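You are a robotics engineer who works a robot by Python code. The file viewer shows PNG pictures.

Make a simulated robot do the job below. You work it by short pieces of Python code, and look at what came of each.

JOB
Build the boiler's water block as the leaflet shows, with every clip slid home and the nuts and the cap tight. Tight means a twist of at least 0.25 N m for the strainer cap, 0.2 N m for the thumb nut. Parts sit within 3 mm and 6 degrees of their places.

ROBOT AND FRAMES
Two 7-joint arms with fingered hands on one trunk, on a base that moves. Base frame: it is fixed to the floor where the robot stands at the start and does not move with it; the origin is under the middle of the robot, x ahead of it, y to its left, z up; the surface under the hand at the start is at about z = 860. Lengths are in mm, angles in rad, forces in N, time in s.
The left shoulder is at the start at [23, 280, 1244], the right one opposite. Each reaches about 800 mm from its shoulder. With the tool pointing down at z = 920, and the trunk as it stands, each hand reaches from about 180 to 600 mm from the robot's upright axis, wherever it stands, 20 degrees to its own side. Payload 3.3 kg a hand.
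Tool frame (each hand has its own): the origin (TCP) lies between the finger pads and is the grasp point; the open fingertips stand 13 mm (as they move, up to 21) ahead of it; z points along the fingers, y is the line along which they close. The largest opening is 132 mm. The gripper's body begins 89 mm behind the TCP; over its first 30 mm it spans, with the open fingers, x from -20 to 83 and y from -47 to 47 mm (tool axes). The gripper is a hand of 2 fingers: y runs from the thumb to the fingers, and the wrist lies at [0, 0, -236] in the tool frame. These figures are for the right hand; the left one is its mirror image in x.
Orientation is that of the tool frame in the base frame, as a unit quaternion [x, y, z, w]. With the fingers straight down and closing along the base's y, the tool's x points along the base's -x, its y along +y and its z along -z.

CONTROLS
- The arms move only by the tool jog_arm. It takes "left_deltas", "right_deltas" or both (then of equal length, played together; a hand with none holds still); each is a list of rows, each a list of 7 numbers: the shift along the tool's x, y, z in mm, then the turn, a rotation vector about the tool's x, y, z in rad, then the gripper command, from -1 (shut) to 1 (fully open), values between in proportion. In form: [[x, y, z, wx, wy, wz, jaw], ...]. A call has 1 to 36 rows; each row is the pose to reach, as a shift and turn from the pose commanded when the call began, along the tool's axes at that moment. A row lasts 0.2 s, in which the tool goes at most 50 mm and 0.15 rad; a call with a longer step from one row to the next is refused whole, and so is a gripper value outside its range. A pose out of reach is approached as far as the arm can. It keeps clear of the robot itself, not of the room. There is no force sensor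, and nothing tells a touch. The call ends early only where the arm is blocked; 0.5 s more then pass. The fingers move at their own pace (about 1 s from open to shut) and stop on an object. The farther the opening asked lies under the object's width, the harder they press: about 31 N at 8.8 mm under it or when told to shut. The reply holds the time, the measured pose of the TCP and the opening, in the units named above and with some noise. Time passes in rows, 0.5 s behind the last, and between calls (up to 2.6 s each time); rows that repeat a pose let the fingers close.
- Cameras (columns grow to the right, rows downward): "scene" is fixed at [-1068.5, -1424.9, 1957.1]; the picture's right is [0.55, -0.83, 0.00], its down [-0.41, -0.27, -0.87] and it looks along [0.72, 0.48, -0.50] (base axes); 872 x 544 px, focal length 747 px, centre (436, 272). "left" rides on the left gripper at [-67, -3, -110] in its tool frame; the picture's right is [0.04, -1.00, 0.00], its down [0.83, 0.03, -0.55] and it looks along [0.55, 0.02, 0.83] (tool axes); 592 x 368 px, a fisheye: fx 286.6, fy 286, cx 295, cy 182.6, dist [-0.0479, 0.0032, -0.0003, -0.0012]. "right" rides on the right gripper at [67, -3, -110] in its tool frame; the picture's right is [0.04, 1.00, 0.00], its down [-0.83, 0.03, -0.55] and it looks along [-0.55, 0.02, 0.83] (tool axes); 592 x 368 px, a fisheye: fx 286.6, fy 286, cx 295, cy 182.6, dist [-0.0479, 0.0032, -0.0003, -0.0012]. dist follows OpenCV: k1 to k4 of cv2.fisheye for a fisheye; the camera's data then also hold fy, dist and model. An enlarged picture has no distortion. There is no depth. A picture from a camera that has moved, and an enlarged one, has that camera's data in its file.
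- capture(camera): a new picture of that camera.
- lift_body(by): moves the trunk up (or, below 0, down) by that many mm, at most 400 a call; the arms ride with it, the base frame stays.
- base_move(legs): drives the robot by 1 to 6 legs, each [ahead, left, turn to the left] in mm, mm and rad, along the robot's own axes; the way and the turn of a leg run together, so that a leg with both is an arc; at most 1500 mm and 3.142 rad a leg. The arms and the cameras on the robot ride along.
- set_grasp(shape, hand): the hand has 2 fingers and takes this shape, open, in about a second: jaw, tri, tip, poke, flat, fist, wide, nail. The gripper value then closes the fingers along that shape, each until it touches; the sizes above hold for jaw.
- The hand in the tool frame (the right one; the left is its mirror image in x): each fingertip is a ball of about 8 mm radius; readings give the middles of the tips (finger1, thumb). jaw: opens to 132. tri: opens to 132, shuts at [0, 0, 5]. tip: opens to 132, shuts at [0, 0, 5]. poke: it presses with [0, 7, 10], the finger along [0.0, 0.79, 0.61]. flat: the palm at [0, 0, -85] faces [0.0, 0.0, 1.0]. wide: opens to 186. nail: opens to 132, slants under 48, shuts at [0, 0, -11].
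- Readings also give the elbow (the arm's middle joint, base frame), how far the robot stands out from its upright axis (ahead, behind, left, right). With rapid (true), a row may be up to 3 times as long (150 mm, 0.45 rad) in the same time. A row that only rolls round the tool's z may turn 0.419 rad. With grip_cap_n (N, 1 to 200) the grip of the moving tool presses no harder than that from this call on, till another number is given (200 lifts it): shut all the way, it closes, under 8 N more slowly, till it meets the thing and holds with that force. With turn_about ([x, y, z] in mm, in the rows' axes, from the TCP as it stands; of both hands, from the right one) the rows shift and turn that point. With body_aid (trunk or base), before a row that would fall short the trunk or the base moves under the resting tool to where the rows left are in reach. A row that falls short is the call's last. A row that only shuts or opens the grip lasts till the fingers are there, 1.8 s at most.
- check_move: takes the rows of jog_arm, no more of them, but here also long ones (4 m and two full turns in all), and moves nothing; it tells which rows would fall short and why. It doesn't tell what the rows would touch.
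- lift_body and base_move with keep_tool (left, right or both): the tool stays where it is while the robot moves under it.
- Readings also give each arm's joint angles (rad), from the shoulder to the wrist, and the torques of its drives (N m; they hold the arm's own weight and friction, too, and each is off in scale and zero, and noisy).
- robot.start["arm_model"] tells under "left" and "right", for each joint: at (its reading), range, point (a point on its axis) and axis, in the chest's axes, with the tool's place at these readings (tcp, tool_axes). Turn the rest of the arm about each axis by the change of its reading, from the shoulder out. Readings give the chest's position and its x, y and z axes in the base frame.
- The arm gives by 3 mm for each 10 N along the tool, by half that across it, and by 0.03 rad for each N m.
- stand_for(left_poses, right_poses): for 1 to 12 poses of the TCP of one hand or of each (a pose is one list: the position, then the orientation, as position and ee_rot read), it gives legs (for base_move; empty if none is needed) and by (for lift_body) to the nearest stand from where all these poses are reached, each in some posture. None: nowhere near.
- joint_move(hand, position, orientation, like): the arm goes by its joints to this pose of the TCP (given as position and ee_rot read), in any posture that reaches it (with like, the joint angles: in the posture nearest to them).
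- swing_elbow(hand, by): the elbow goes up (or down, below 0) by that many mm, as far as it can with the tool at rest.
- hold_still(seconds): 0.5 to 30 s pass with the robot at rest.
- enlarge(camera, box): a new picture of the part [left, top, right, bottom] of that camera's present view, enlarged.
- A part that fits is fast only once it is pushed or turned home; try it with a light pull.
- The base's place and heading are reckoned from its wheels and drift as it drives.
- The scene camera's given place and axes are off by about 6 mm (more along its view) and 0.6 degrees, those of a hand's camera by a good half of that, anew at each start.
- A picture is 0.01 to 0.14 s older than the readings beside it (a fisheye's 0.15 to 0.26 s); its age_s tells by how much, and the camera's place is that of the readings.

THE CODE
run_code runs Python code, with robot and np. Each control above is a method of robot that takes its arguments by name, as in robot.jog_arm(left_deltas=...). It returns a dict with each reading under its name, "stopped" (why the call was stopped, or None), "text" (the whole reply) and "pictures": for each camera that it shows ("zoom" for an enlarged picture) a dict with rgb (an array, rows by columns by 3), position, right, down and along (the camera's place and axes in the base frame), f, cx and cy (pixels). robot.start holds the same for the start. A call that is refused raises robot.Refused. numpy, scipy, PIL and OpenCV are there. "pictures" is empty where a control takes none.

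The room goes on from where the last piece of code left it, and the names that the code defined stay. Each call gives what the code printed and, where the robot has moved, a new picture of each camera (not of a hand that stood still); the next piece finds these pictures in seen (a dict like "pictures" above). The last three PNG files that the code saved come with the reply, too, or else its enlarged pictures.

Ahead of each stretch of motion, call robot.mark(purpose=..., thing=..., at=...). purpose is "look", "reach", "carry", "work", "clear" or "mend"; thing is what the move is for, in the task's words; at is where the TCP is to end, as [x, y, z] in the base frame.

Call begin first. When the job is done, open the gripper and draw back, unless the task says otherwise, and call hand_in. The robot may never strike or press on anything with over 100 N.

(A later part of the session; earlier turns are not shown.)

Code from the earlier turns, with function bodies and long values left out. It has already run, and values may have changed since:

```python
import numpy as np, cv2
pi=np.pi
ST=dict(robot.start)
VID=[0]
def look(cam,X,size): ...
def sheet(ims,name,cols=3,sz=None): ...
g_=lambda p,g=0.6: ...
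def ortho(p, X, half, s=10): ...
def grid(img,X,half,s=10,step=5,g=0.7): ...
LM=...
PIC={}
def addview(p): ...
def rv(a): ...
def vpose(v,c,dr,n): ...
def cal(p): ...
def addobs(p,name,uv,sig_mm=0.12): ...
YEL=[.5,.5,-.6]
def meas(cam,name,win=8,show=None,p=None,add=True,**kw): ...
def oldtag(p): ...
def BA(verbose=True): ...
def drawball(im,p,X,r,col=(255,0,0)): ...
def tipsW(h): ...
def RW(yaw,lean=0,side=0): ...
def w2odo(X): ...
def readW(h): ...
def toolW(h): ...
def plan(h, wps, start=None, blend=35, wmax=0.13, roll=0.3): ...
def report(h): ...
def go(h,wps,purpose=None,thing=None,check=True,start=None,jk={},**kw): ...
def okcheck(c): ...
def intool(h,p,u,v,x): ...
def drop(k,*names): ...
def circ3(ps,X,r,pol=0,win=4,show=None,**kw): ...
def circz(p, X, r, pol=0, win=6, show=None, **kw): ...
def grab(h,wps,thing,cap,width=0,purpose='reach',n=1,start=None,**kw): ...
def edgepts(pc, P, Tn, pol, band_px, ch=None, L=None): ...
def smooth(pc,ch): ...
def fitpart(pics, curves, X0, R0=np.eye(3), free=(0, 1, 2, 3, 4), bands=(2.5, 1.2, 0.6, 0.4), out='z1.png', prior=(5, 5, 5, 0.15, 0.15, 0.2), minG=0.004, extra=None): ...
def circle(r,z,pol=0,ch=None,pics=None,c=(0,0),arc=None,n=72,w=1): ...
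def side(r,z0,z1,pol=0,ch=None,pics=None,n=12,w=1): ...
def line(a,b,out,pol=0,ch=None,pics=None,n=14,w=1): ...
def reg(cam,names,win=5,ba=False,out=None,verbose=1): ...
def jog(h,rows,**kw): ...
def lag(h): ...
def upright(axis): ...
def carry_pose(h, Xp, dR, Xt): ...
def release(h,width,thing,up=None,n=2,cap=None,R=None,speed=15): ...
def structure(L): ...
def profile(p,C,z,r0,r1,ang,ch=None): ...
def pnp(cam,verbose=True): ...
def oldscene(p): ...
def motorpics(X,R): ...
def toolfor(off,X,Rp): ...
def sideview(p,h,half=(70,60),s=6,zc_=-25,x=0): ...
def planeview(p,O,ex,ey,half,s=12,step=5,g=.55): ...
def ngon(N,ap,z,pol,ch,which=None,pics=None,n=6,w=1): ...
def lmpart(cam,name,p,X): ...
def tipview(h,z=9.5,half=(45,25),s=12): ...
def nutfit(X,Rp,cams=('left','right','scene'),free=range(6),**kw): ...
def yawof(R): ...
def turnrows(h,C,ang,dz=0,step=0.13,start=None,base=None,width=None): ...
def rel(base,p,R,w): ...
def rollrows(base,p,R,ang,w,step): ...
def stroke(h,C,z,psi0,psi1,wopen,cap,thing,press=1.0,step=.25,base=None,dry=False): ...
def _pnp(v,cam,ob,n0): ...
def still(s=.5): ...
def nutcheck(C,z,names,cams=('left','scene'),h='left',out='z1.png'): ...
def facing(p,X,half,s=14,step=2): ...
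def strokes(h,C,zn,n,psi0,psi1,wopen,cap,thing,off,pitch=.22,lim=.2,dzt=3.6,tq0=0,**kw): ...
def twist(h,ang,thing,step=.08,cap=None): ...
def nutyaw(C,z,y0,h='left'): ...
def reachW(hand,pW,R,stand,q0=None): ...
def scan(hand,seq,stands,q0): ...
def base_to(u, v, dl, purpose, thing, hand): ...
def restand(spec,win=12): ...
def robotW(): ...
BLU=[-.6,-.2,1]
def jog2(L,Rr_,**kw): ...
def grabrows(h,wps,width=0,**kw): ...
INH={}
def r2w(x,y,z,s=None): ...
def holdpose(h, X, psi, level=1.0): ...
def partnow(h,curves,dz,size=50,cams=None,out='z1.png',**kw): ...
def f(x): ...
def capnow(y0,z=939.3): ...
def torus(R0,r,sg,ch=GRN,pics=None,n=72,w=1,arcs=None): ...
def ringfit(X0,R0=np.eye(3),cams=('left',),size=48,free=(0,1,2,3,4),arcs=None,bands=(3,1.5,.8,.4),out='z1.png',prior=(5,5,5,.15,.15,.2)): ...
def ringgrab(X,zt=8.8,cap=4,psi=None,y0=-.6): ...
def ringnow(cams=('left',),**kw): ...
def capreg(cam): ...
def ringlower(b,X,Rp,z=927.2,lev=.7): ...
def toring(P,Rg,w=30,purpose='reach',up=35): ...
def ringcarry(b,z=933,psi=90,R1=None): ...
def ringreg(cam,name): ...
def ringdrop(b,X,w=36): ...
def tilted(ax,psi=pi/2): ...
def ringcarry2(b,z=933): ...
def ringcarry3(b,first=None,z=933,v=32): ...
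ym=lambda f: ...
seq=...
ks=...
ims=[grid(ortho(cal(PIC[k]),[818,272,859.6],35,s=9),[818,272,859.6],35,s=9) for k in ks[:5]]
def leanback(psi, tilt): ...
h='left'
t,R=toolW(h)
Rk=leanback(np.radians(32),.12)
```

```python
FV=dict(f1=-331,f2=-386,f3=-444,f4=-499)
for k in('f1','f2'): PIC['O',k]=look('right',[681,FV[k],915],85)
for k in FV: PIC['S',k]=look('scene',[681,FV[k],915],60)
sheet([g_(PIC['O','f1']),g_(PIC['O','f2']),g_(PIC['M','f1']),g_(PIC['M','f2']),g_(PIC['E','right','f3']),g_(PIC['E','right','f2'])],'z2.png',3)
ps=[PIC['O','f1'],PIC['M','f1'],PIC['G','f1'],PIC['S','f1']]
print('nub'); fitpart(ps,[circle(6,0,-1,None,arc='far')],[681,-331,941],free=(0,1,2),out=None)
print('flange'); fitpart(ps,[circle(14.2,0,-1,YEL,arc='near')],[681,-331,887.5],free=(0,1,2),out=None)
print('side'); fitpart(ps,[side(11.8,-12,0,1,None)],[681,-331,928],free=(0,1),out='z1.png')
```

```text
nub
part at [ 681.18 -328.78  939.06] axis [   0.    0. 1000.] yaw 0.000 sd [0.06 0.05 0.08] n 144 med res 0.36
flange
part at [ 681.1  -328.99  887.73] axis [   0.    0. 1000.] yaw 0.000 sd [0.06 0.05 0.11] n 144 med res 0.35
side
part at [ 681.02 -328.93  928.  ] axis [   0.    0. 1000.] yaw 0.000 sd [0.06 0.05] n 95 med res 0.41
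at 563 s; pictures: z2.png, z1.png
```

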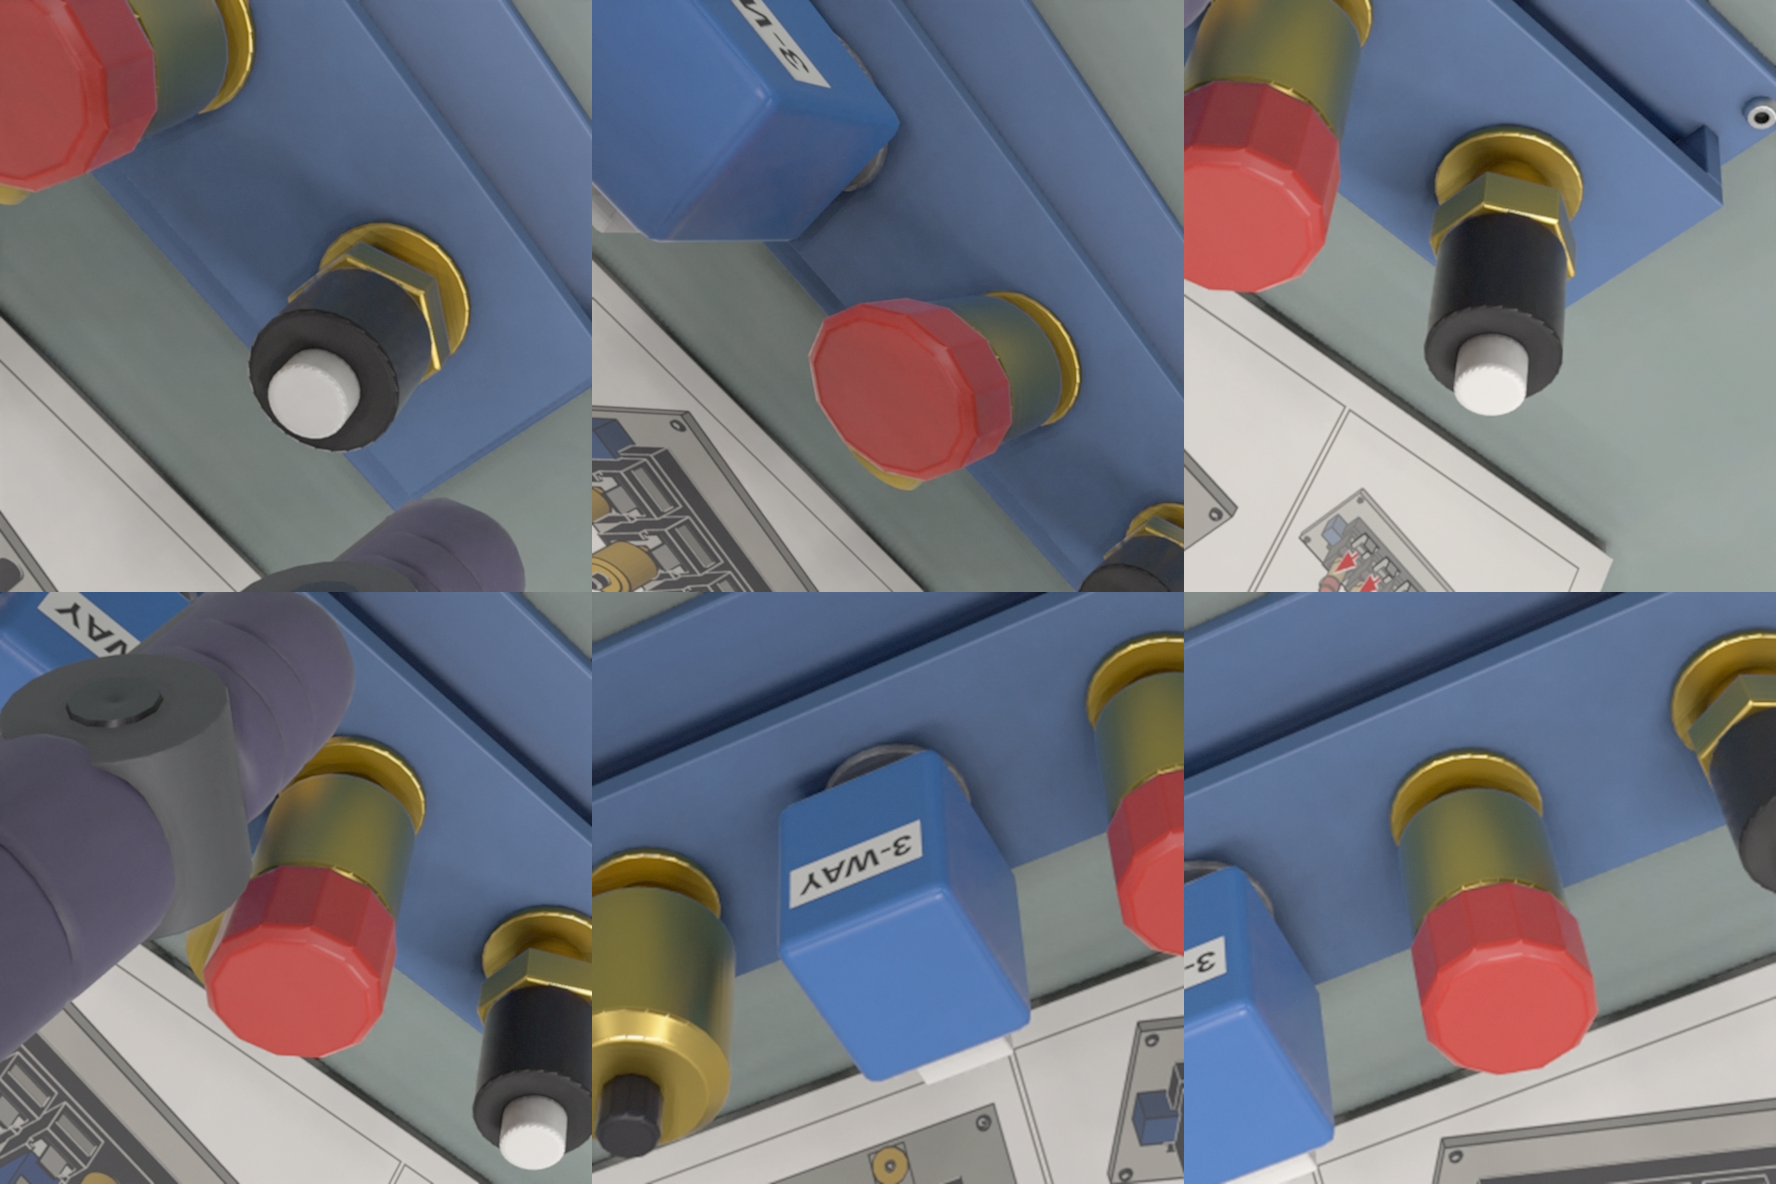

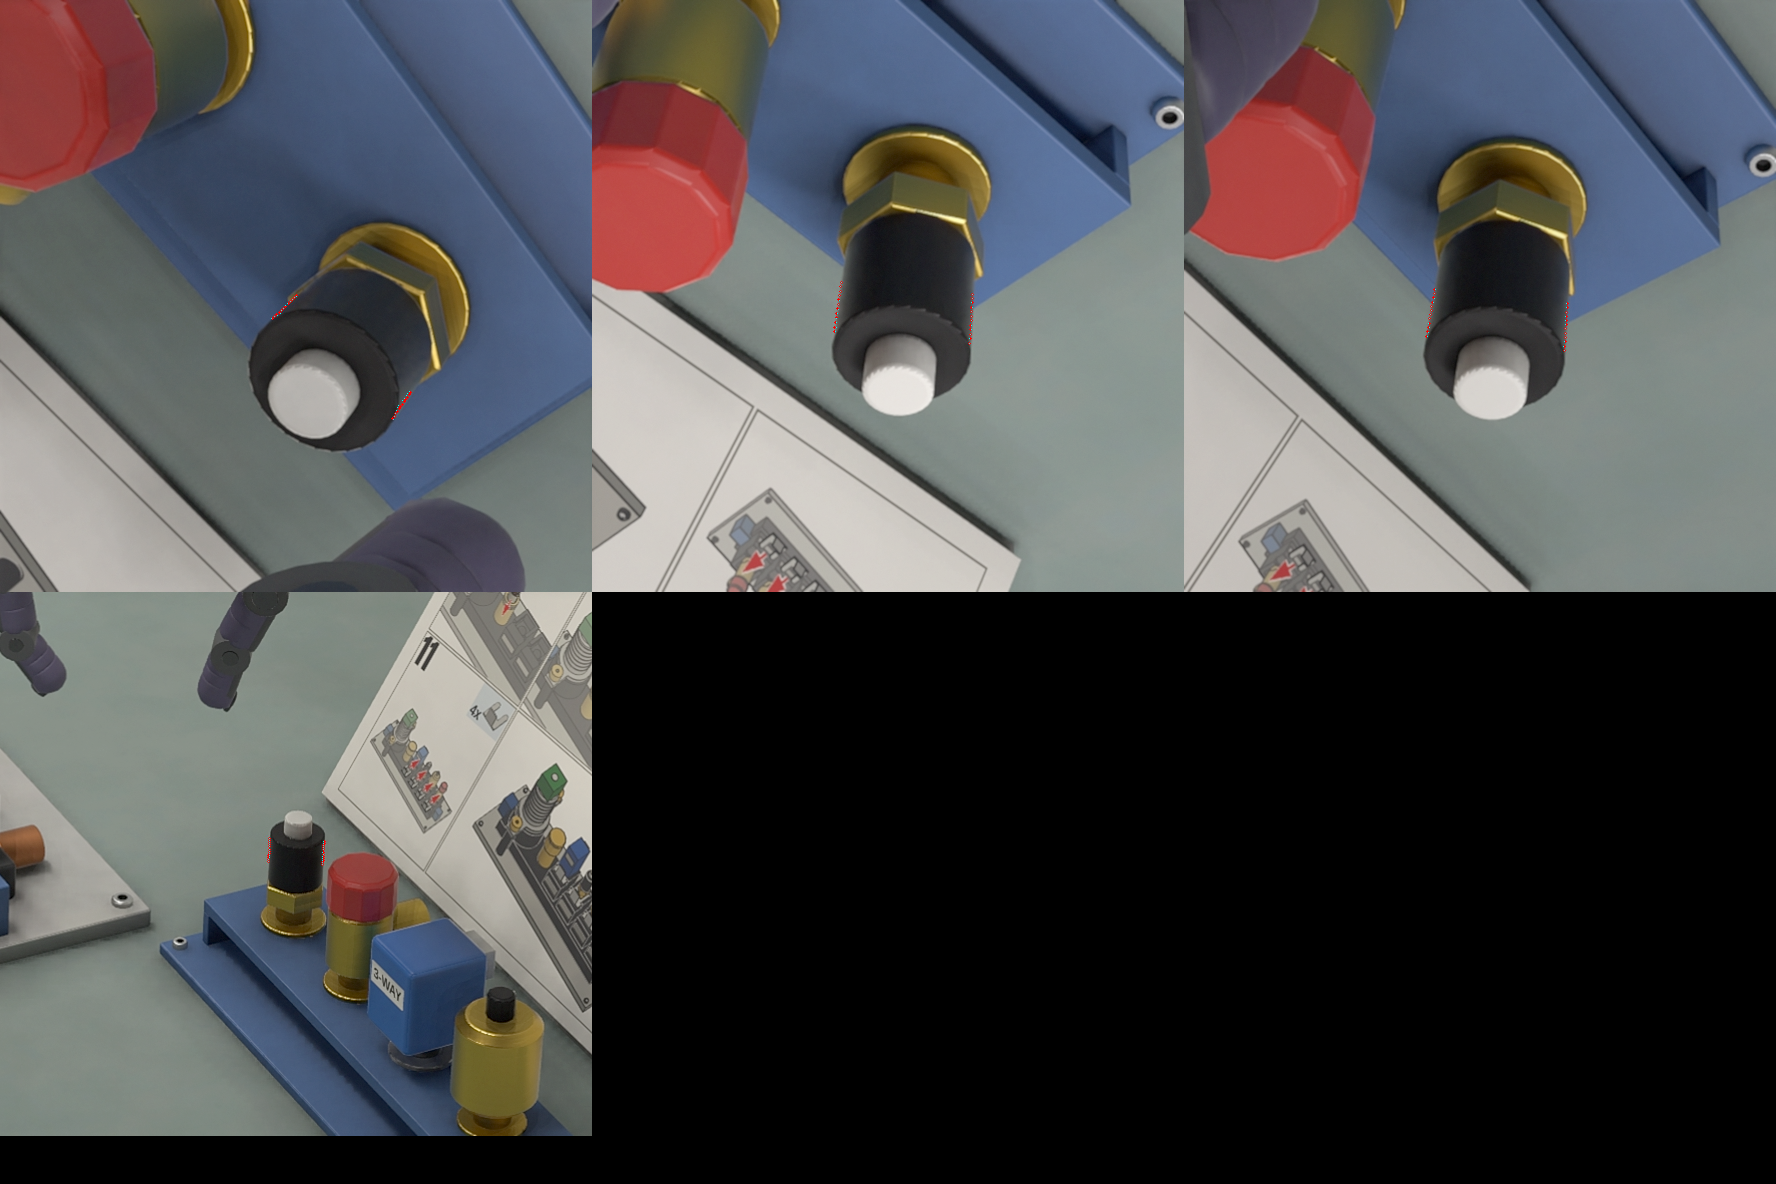

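```python
print('black top'); fitpart(ps,[circle(11.8,0,1,None,arc='far')],[681.1,-329,932],free=(2,),out=None)
p2=[PIC['O','f2'],PIC['M','f2'],PIC['E','right','f2'],PIC['S','f2']]
print('safety flange'); fitpart(p2,[circle(14.2,0,-1,YEL,arc='near')],[681,-385,887.7],free=(0,1),out=None)
p4=[PIC['G','f4'],PIC['M','f4'],PIC['E','right','f4'],PIC['S','f4']]
print('vent flange'); fitpart(p4,[circle(14.2,0,-1,YEL,arc='near',pics=[2,3])],[681,-497,887.7],free=(0,1),out=None)
for r_ in(17.8,18,18.2): fitpart(p4,[side(r_,-10,10,-1,YEL)],[681,-497,918],free=(0,1),out=None)
fitpart(p4,[circle(5.8,0,1,None,arc='far')],[681,-497,950],free=(0,1,2),out=None)
ims=[grid(ortho(cal(PIC[k]),[681,v_,z],28,s=10),[681,v_,z],28,s=10) for k,v_,z in[(('O','f1'),-329,909.6),(('G','f1'),-329,909.6),(('O','f2'),-385,943.6),(('E','right','f2'),-385,943.6),(('E','right','f3'),-441,940),(('G','f3'),-441,940)]]
sheet(ims,'z2.png',3)
ims=[grid(ortho(cal(PIC[k]),[685,v_,z],30,s=10),[685,v_,z],30,s=10) for k,v_,z in[(('S','f3'),-441,940),(('S','f2'),-385,943.6),(('S','f2'),-385,917)]]
sheet(ims,'z3.png',3)
```

```text
black top
part at [ 681.1  -329.    931.08] axis [   0.    0. 1000.] yaw 0.000 sd [0.04] n 109 med res 0.34
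safety flange
part at [ 681.14 -384.97  887.7 ] axis [   0.    0. 1000.] yaw 0.000 sd [0.03 0.04] n 122 med res 0.32
vent flange
part at [ 681.07 -497.04  887.7 ] axis [   0.    0. 1000.] yaw 0.000 sd [0.05 0.06] n 72 med res 0.33
part at [ 680.96 -496.88  918.  ] axis [   0.    0. 1000.] yaw 0.000 sd [0.08 0.04] n 86 med res 0.42
part at [ 681.08 -496.8   918.  ] axis [   0.    0. 1000.] yaw 0.000 sd [0.08 0.04] n 84 med res 0.42
part at [ 681.3  -496.66  918.  ] axis [   0.    0. 1000.] yaw 0.000 sd [0.1  0.05] n 82 med res 0.80
part at [ 680.95 -496.83  949.49] axis [   0.    0. 1000.] yaw 0.000 sd [0.09 0.05 0.09] n 142 med res 0.67
at 563 s; pictures: z2.png, z3.png
```

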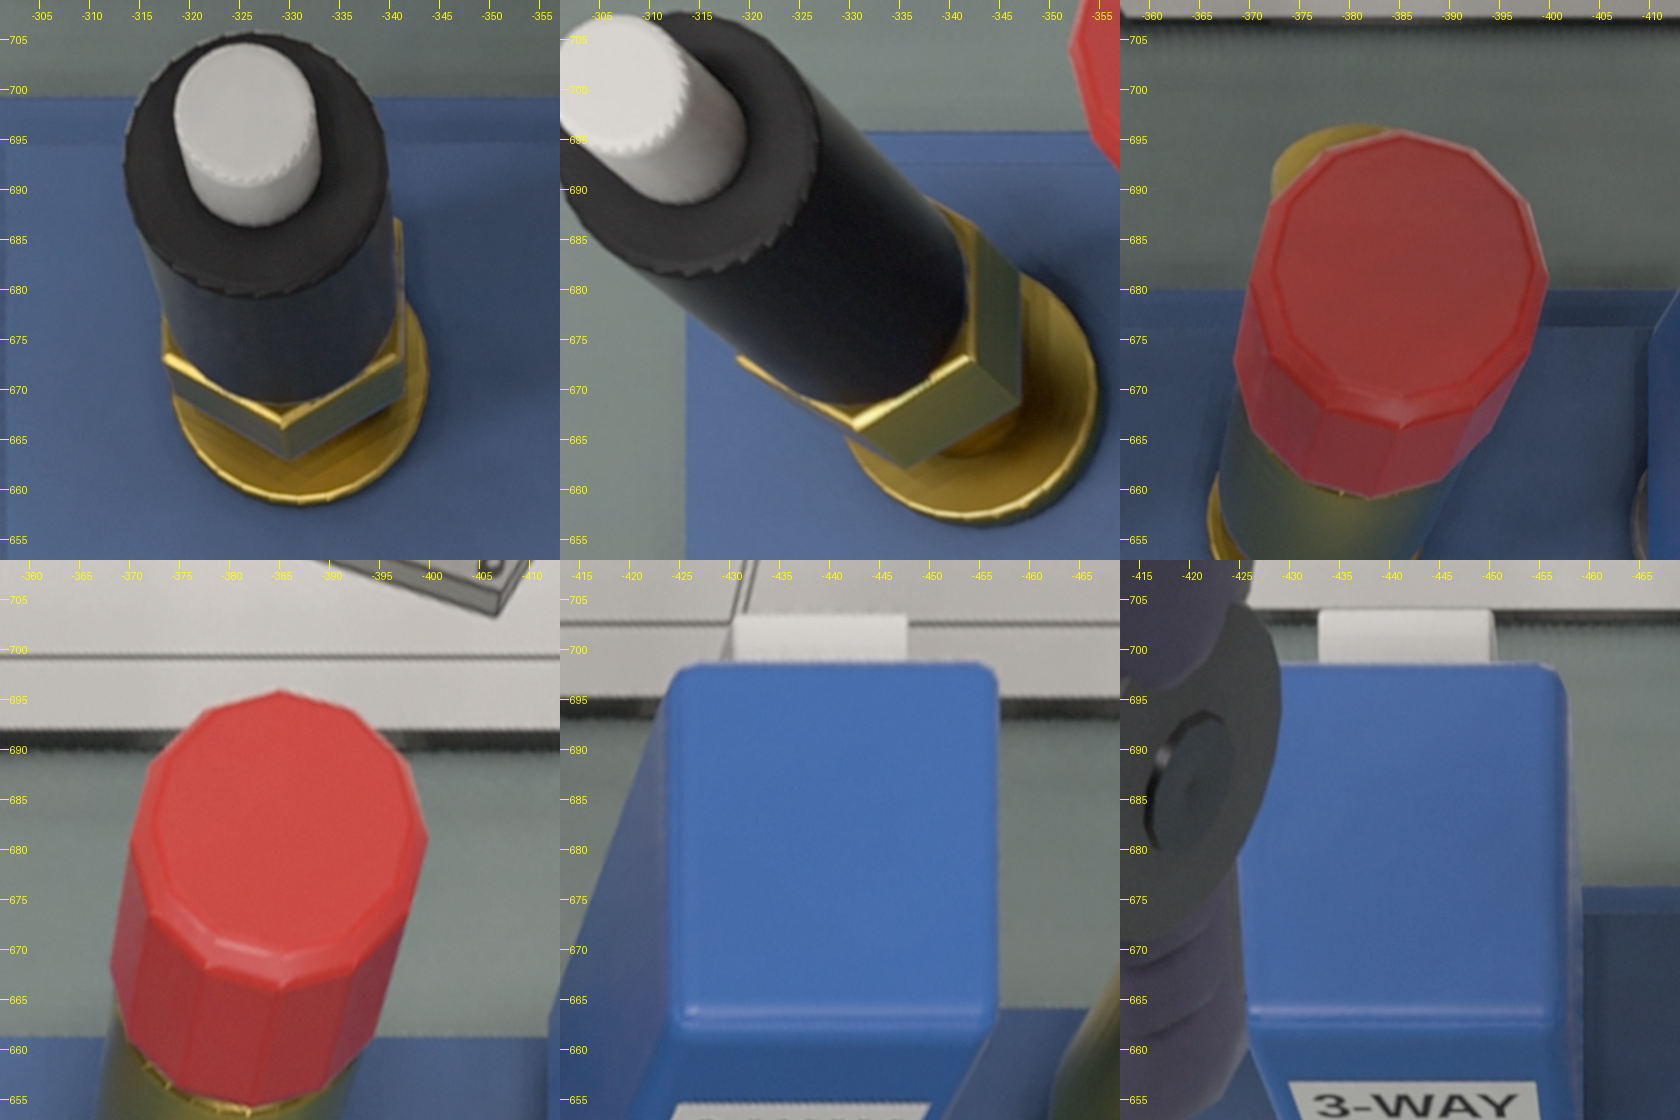

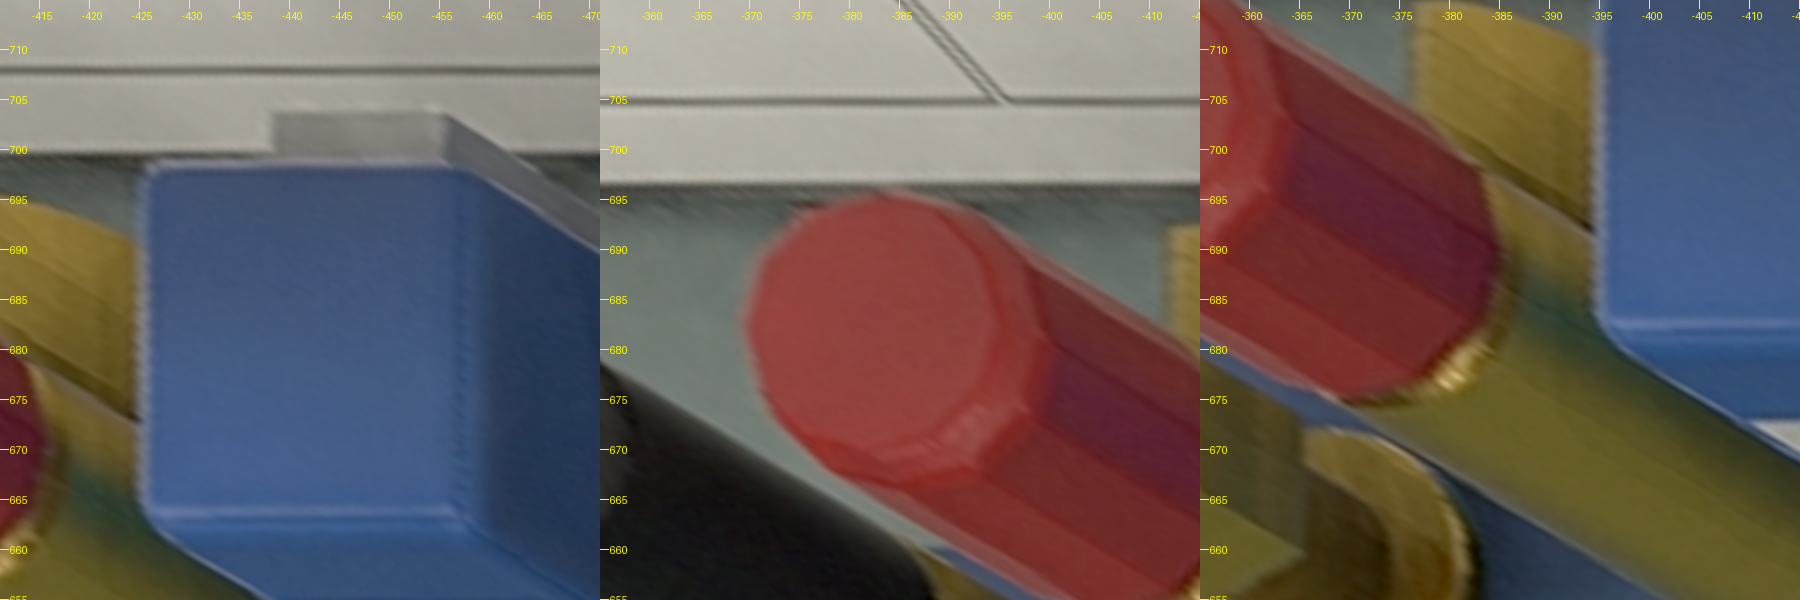

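```python
h='right'; FX=dict(sensor=[681.05,-329,887.7],safety=[681.05,-385,887.7],way=[681.05,-441,887.7],vent=[681.05,-497,887.7])
go(h,[([670,-420,1000],RW(np.radians(85)),58,40),([684.5,-441,962],RW(pi/2),None,18)],'reach','3-way valve',blend=25); still()
reg('right',['rS1','sFR','sNR'],out='z2.png')
p=look('right',[683,-441,925],90); PIC['P','f3']=p; pc=cal(p)
sheet([g_(p),grid(ortho(pc,[684,-441,939],32,s=9),[684,-441,939],32,s=9),planeview(p,[684,-457,920],[1,0,0],[0,0,1],(32,32),s=9)],'z1.png',3)
```

```text
9 rows; aim [ 684.5 -441.   962. ]
right at [ 684.38 -437.83  963.7 ] yaw 1.568 z axis [   -4.     2. -1000.] width 56.5 tips [[0.4, 37.0, 5.7], [-0.9, -37.9, 4.9]] q [1.888, 0.712, -2.208, 1.562, -1.141, 0.236, -0.723] tq [14.21, -1.85, 4.4, -1.17, -0.09, 0.01, 0.08] t 565.7
rS1 [ 2.   -0.61] r1.54 q0.03  | sFR [ 2.1  -0.68] r2.29 q0.00  | sNR [0.   5.23] r2.51 q0.21 DROPPED | 
pnp right [-0.84  0.27  0.21  0.57  1.09  3.87] {'rS1': 0.3, 'sFR': 0.2}
toolW [ 684.98 -438.17  963.82] z [   -4.     1. -1000.] read [ 684.38 -437.83  963.9 ]
at 566 s; pictures: scene, right, z2.png, z1.png
```

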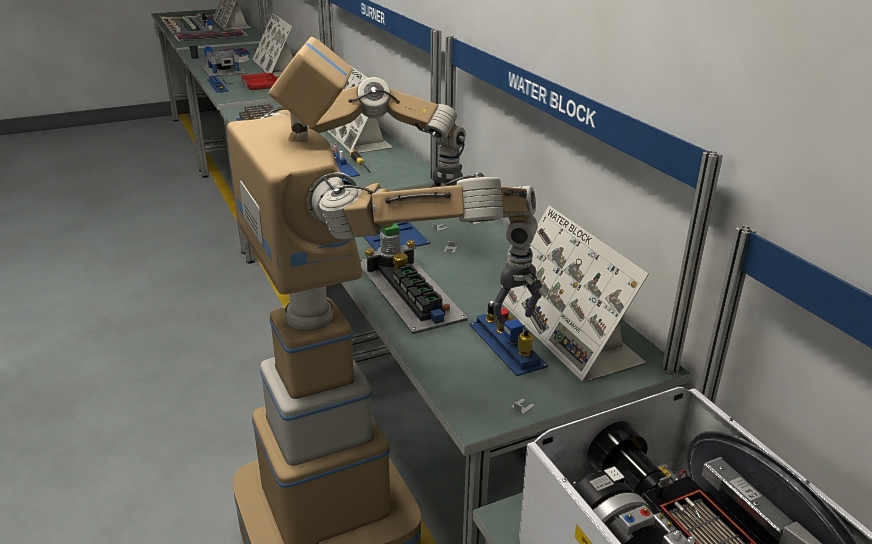

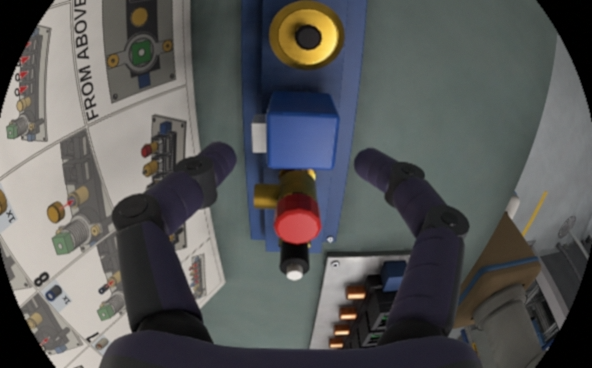

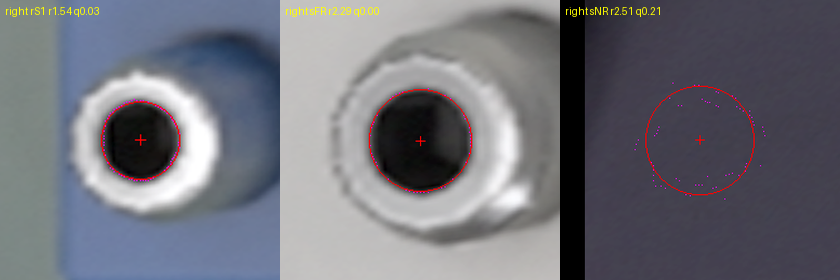

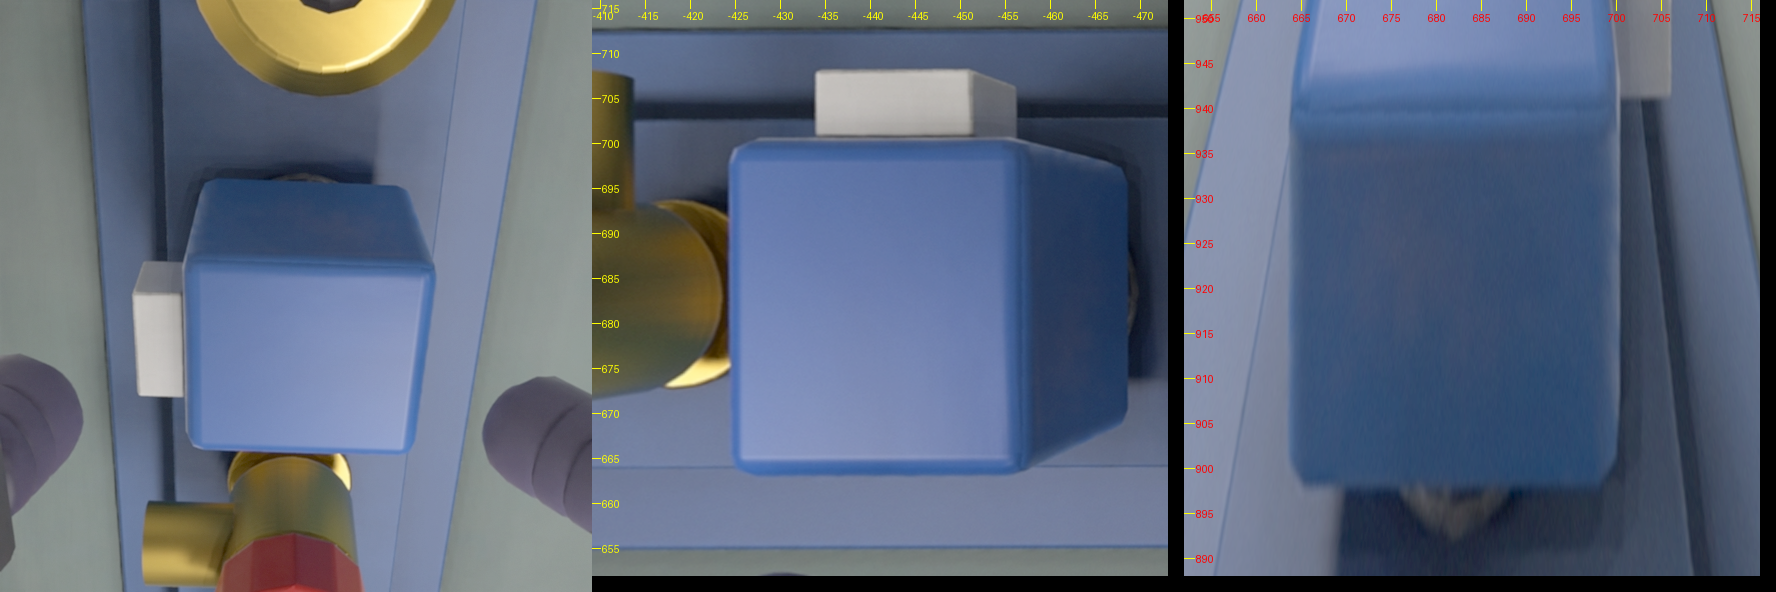

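```python
t,R=toolW(h); Rg=RW(pi/2); P=np.array([685.8,-440.9,936.5])-Rg@[.4,-.4,0]
grab(h,[(P+[0,0,12],Rg,None,9),(P,None,None,7)],'3-way valve',20,blend=5); still(); report(h)
reg('right',['rS1','sFR'])
p=look('right',[683,-441,925],90); pc=cal(p)
sheet([g_(p),grid(ortho(pc,[684,-441,939.5],32,s=9),[684,-441,939.5],32,s=9),g_(look('scene',[683,-441,925],60))],'z1.png',3)
```

```text
8 rows; aim [ 685.4 -440.5  936.5]
right at [ 685.83 -439.75  935.1 ] yaw 1.571 z axis [    5.     2. -1000.] width 40.9 tips [[0.2, 29.6, 5.2], [-0.7, -27.5, 4.6]] q [1.819, 0.71, -2.215, 1.539, -1.086, 0.187, -0.731] tq [14.34, -0.83, 4.0, -1.25, -0.1, -0.03, 0.01] t 569.0
right at [ 685.83 -439.75  935.2 ] yaw 1.571 z axis [    5.     2. -1000.] width 40.7 tips [[0.2, 29.6, 5.2], [-0.7, -27.5, 4.6]] q [1.819, 0.71, -2.215, 1.539, -1.086, 0.187, -0.731] tq [14.33, -1.25, 4.49, -1.2, -0.12, 0.01, 0.0] t 569.5
rS1 [ 1.4  -1.69] r1.54 q0.03  | sFR [ 1.52 -2.  ] r2.28 q0.04  | 
pnp right [-0.56  0.45  0.53  1.58  0.84  2.17] {'rS1': 0.2, 'sFR': 0.2}
toolW [ 684.6  -440.45  935.2 ] z [    5.    -0. -1000.] read [ 685.83 -439.75  935.2 ]
at 570 s; pictures: scene, right
```

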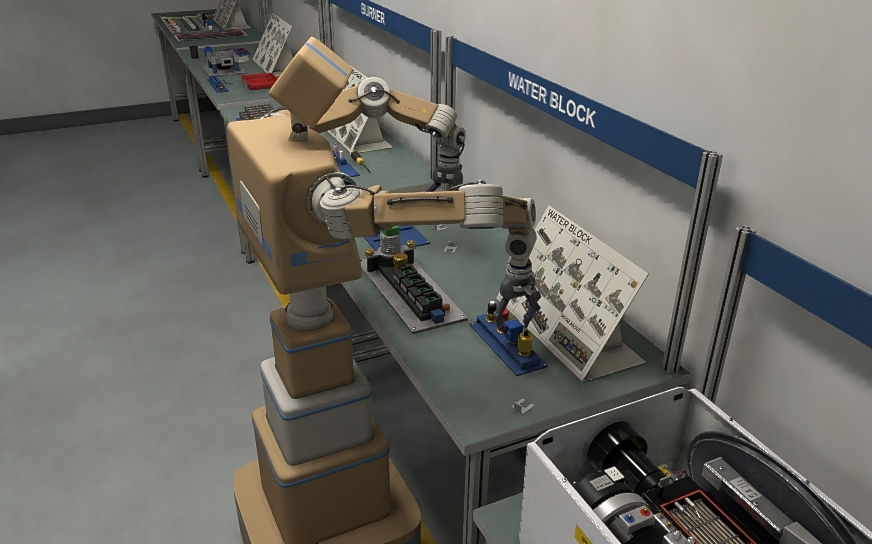

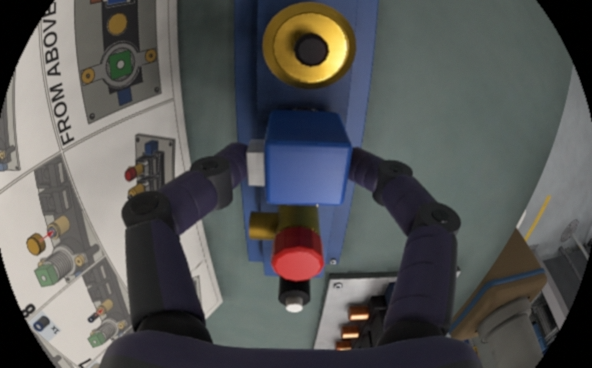

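```python
LM['knob']=np.array([681.0,-497,949.5])
def knobreg(cam):
    p=look(cam,LM['knob'],40); Xc,_=fitpart([p],[circle(5.8,0,1,None,arc='far')],LM['knob'],free=(0,1),bands=(2,1,.5),out=None); lmpart(cam,'knob',p,Xc)
LM['nub']=np.array([681.1,-328.9,939.1])
def nubreg(cam):
    p=look(cam,LM['nub'],40); Xc,_=fitpart([p],[circle(6,0,-1,None,arc='far')],LM['nub'],free=(0,1),bands=(2,1,.5),out=None); lmpart(cam,'nub',p,Xc)
knobreg('right'); pnp('right')
t,R=toolW(h); print(t); INH[h]=(R.T@(np.array(FX['way'])-t),R.T); print(INH[h][0])
def fitcarry(b,zf=950,via=None):
    h='right'; t,R=toolW(h); X=t+R@INH[h][0]; off=t-X; B=LM[b]; P,Rg=holdpose(h,[B[0],B[1],zf],pi/2)
    wps=[(t+[0,0,24],None,None,9),(t+[0,0,58],None,None,22),(t+[-38,14,68],Rg,None,35),([P[0]+12,min(P[1]-50,-270),t[2]+72],None,None,42),(P+[0,-12,10],None,None,42),(P,None,None,14)]
    go(h,wps,'carry',b_thing,blend=[0,14,25,40,10]); still()
b_thing='3-way valve'; fitcarry('b1')
ringreg('right','r2'); reg('right',['studN','studF'],out='z2.png')
sheet([g_(look('right',[561,-50,975],95)),g_(look('left',[561,-50,960],110)),g_(look('scene',[561,-50,960],60)).crop((140,0,732,544))],'z1.png',3)
```

```text
part at [ 681.48 -497.02  949.5 ] axis [   0.    0. 1000.] yaw 0.000 sd [0.02 0.02] n 36 med res 0.42
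pnp right [-1.08  0.47  0.48  1.51  0.61  0.2 ] {'rS1': 0.2, 'sFR': 0.2, 'knob': 0.1}
[ 684.24 -440.44  935.15]
[ 0.55  3.43 47.43]
18 rows; aim [564.18 -49.47 997.45]
right at [565.77 -50.05 997.  ] yaw 1.571 z axis [    4.    -0. -1000.] width 40.7 tips [[0.2, 29.6, 5.2], [-0.7, -27.5, 4.6]] q [1.819, -0.278, -1.798, 1.494, -1.299, 0.244, 0.229] tq [12.24, 2.19, 4.43, -1.5, -0.01, -0.04, 0.01] t 574.7
part at [ 561.88 -105.1   911.8 ] axis [   0.    0. 1000.] yaw 0.000 sd [0.02 0.02] n 144 med res 0.74
studN [ 0.58 -1.  ] r2.00 q0.07 DROPPED | studF [ 0.35 -0.69] r2.00 q0.04  | 
pnp right [-0.58  0.47  0.09  0.59  0.6  -1.31] {'r2': 0.0, 'studF': 0.0}
toolW [564.67 -50.58 997.37] z [    5.    -2. -1000.] read [565.86 -49.99 997.  ]
at 575 s; pictures: scene, right, z2.png, z1.png
```

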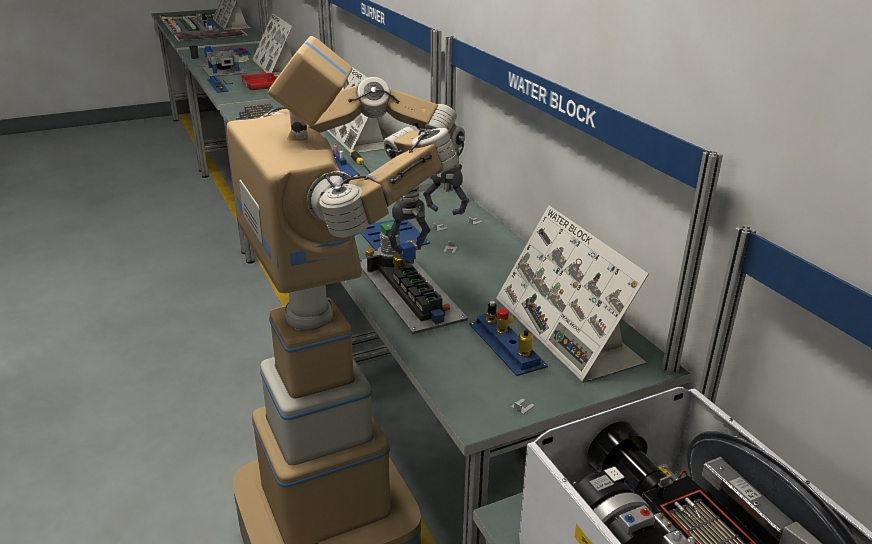

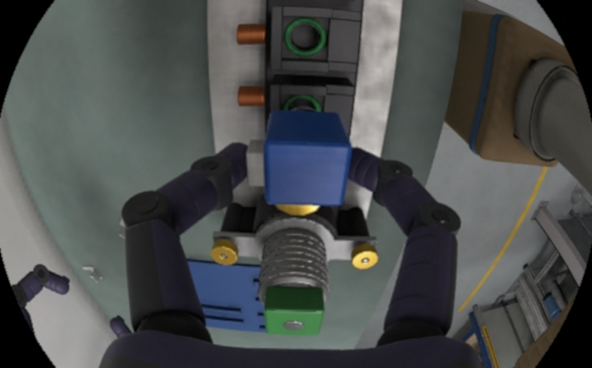

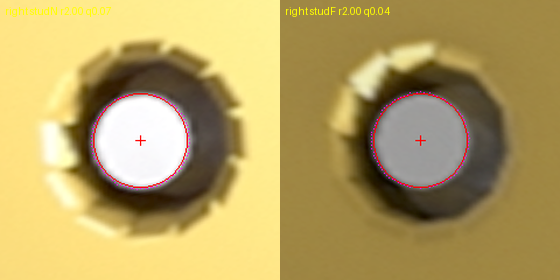

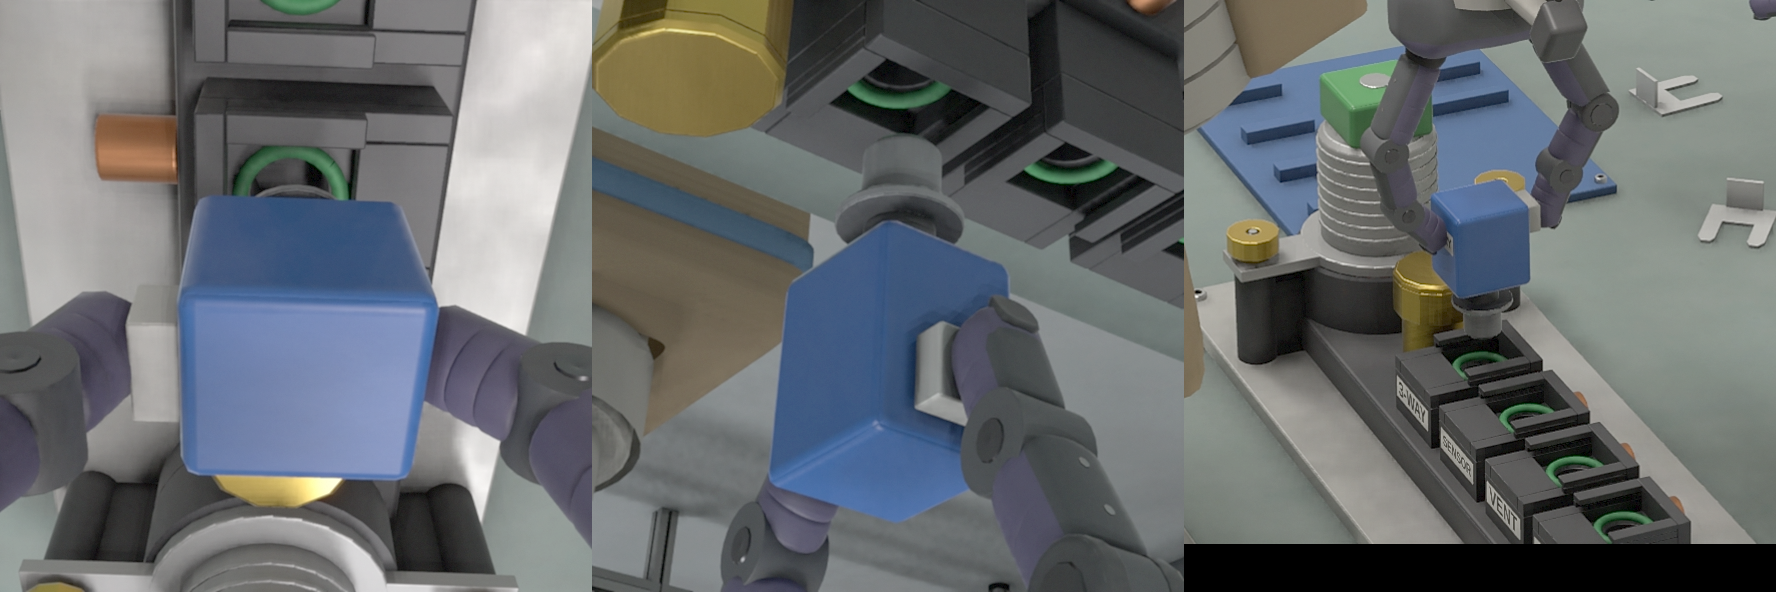

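```python
capreg('left'); reg('left',['sFL','sFR','tS2'])
pl=look('left',[561,-50,945],62); psc=look('scene',[561,-50,945],60)
sheet([facing(pl,[561,-50,940],(25,32),s=14),facing(psc,[561,-50,940],(25,32),s=14)],'z1.png',2)
for p in(pl,psc):
    o=cal(p)['position']; d=(np.array([561,-50,940])-o)*[1,1,0]; d/=np.linalg.norm(d); ex=np.array([d[1],-d[0],0]); print(ex,ex@[561,-50,0])
```

```text
part at [562.14   8.1  939.55] axis [   0.    0. 1000.] yaw -1.579 sd [ 0.05  0.05 12.4 ] n 42 med res 0.46
sFL [0.02 1.27] r2.37 q0.00  | sFR [0.49 2.46] r2.10 q0.06 DROPPED | tS2 [-0.21  1.45] r1.65 q0.00  | 
pnp left [ 0.79 -0.88  0.41 -2.47  1.85 -0.24] {'capT': 0.5, 'sFL': 1.0, 'tS2': 0.6}
toolW [ 736.84   73.63 1015.19] z [ -91.  -77. -993.] read [ 735.72   73.02 1015.7 ]
elev 30.768206879153144
elev 28.56951924752599
[-0.59  0.8   0.  ] -373.22592547103005
[ 0.92 -0.39  0.  ] 536.0511369529688
at 575 s; pictures: z1.png
```

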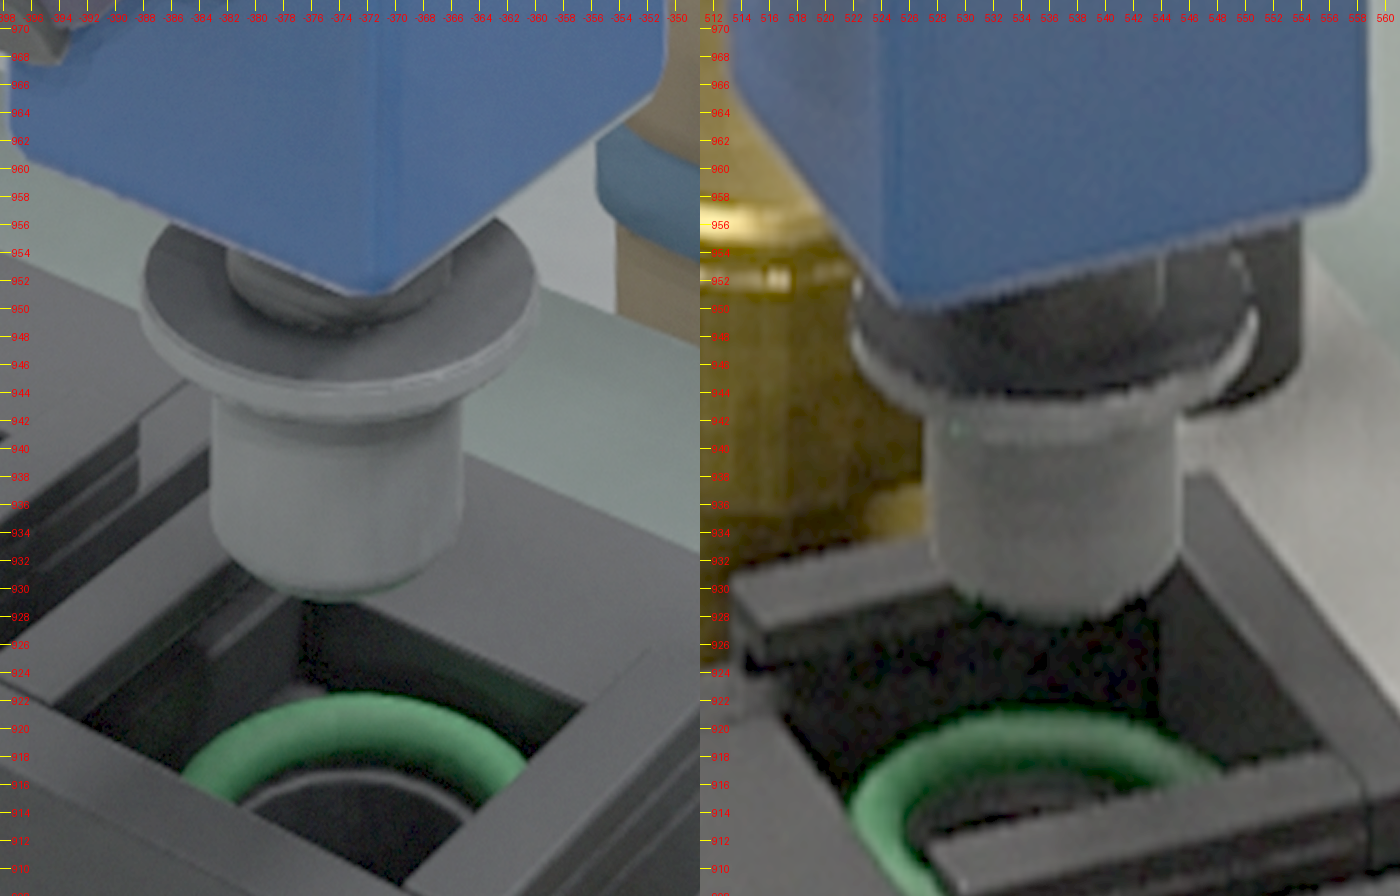

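```python
def boxsil(hx,hy,z0,z1,rr,ch,pics=None,pol=-1,skip=None):
    # silhouette edges of a box with rounded edges
    def fn(cam):
        P=[];O=[];T=[]; c=np.array([0,0,(z0+z1)/2]); hs=np.array([hx,hy,(z1-z0)/2])
        for ax in range(3):
            a,b=[k for k in range(3) if k!=ax]
            for sa in(1,-1):
                for sb in(1,-1):
                    for s_ in np.linspace(-1,1,11)*(hs[ax]-rr-1.5):
                        q=c.copy(); q[ax]+=s_; q[a]+=sa*(hs[a]-rr); q[b]+=sb*(hs[b]-rr); tg=np.eye(3)[ax]; n=np.cross(tg,cam-q); n/=np.linalg.norm(n)
                        for sg in(1,-1):
                            m=n*sg
                            if m[a]*sa>0 and m[b]*sb>0 and not(skip and skip(q)): P.append(q+m*rr);O.append(m);T.append(tg)
        return dict(pts=np.array(P),out=np.array(O),tan=np.array(T))
    return dict(fn=fn,pol=pol,ch=ch,pics=pics,w=1)
SPG=[side(9.05,-13,-7,0,None,pics=[1,2]),circle(14.2,0.2,0,None,arc='near',pics=[1,2])]
WAYC=[boxsil(18.25,16.25,12.3,52.8,2,BLU,skip=lambda q:abs(q[1])<11 and abs(q[0])>15 and q[2]>40)]+SPG
def fitnow(curves,dz=28,size=85,out='z1.png',**kw):
    h='right'; t,R=toolW(h); X=t+R@INH[h][0]; Rp=R@INH[h][1]
    X,Rp=fitpart([look('right',X+[0,0,dz],size),look('left',X+[0,0,20],90),look('scene',X+[0,0,20],60)],curves,X,Rp,out=out,**{'free':range(6),'bands':(2,1,.5),**kw})
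    INH[h]=(R.T@(X-t),R.T@Rp); print('in hand',INH[h][0],(INH[h][1][:,2]*1000).round(0),'tip',X-Rp[:,2]*16); return X,Rp
X,Rp=fitnow(WAYC)
```

```text
part at [559.94 -51.84 949.51] axis [   8.   28. 1000.] yaw -0.025 sd [0.09 0.08 0.05 2.74 2.76 5.16] n 216 med res 0.78
in hand [ 1.2   4.96 47.84] [  -27.   -13. -1000.] tip [559.8  -52.29 933.52]
at 575 s; pictures: z1.png
```

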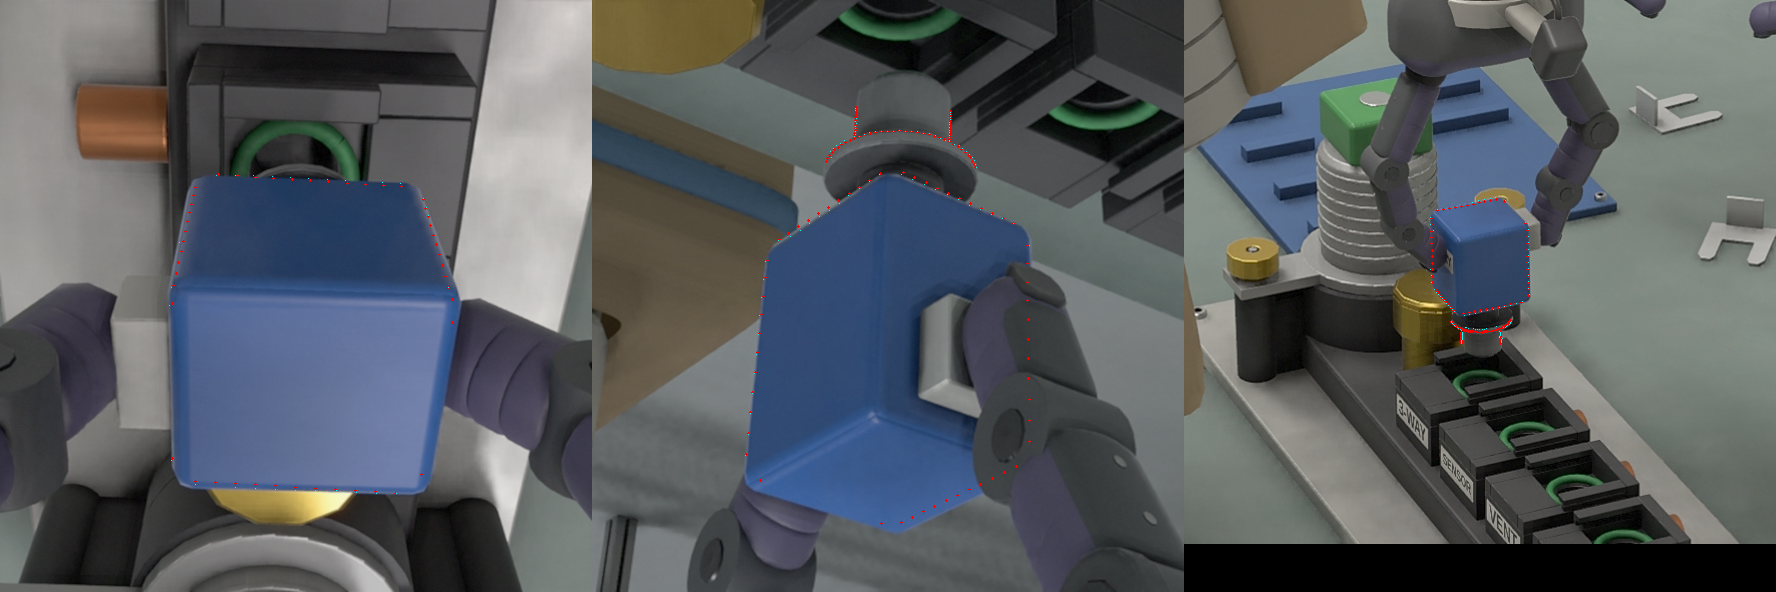

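```python
def ringarc(cam,name,half=45):
    p=look(cam,LM[name],50); o=cal(p)['position']-LM[name]; a=np.degrees(np.arctan2(o[1],o[0]))+180
    Xc,_=fitpart([p],[torus(12.2,2,1,arcs=[(a-half,a+half)]),torus(12.2,2,-1,arcs=[(a-half,a+half)])],LM[name],free=(0,1),bands=(2,1,.5),out=None); lmpart(cam,name,p,Xc)
drop(('left',VID[0]),'capT')
for n_ in('r1','r2'): ringarc('left',n_,35)
pnp('left')
t,R=toolW(h); X0=t+R@[.55,3.43,47.43]; pics=[look('right',X0+[0,0,28],85),look('left',X0+[0,0,20],90),look('scene',X0+[0,0,20],60)]
for hx,hy,z0,z1 in[(18,16,13.3,52.5),(18,16,13.3,53.3),(18.2,16.2,13.3,52.8),(18,16,12.8,52.8),(18,16,14,52.5)]:
    print((hx,hy,z0,z1),end=' '); fitpart(pics,[boxsil(hx,hy,z0,z1,2,BLU,skip=lambda q:abs(q[1])<11 and abs(q[0])>15 and q[2]>40)]+SPG,X0,free=range(6),bands=(2,1,.5),out=None)
```

```text
part at [559.82 -49.57 911.8 ] axis [   0.    0. 1000.] yaw 0.000 sd [0.12 0.14] n 28 med res 0.44
part at [ 560.02 -105.69  911.8 ] axis [   0.    0. 1000.] yaw 0.000 sd [0.17 0.2 ] n 28 med res 0.65
pnp left [ 0.61 -1.52  0.11  0.4   1.41  0.01] {'sFL': 1.0, 'tS2': 0.6, 'r1': 1.1, 'r2': 0.7}
(18, 16, 13.3, 52.5) part at [560.04 -51.95 951.14] axis [  14.   28. 1000.] yaw 0.022 sd [0.1  0.09 0.05 3.28 3.11 5.43] n 190 med res 0.47
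(18, 16, 13.3, 53.3) part at [560.13 -51.76 948.78] axis [ 21.  43. 999.] yaw -0.010 sd [0.09 0.08 0.04 2.6  2.61 5.47] n 212 med res 0.68
(18.2, 16.2, 13.3, 52.8) part at [559.43 -52.42 950.69] axis [ 11.  37. 999.] yaw 0.023 sd [0.1  0.08 0.05 3.03 2.84 5.57] n 206 med res 0.83
(18, 16, 12.8, 52.8) part at [560.02 -51.78 949.23] axis [ 26.  50. 998.] yaw 0.012 sd [0.11 0.09 0.05 3.1  2.92 5.62] n 205 med res 0.74
(18, 16, 14, 52.5) part at [559.94 -52.03 951.11] axis [ 16.  31. 999.] yaw 0.022 sd [0.1  0.09 0.05 3.26 3.04 5.34] n 183 med res 0.47
at 575 s; pictures: 1631_zoom.png, 1632_zoom.png, 1633_zoom.png
```

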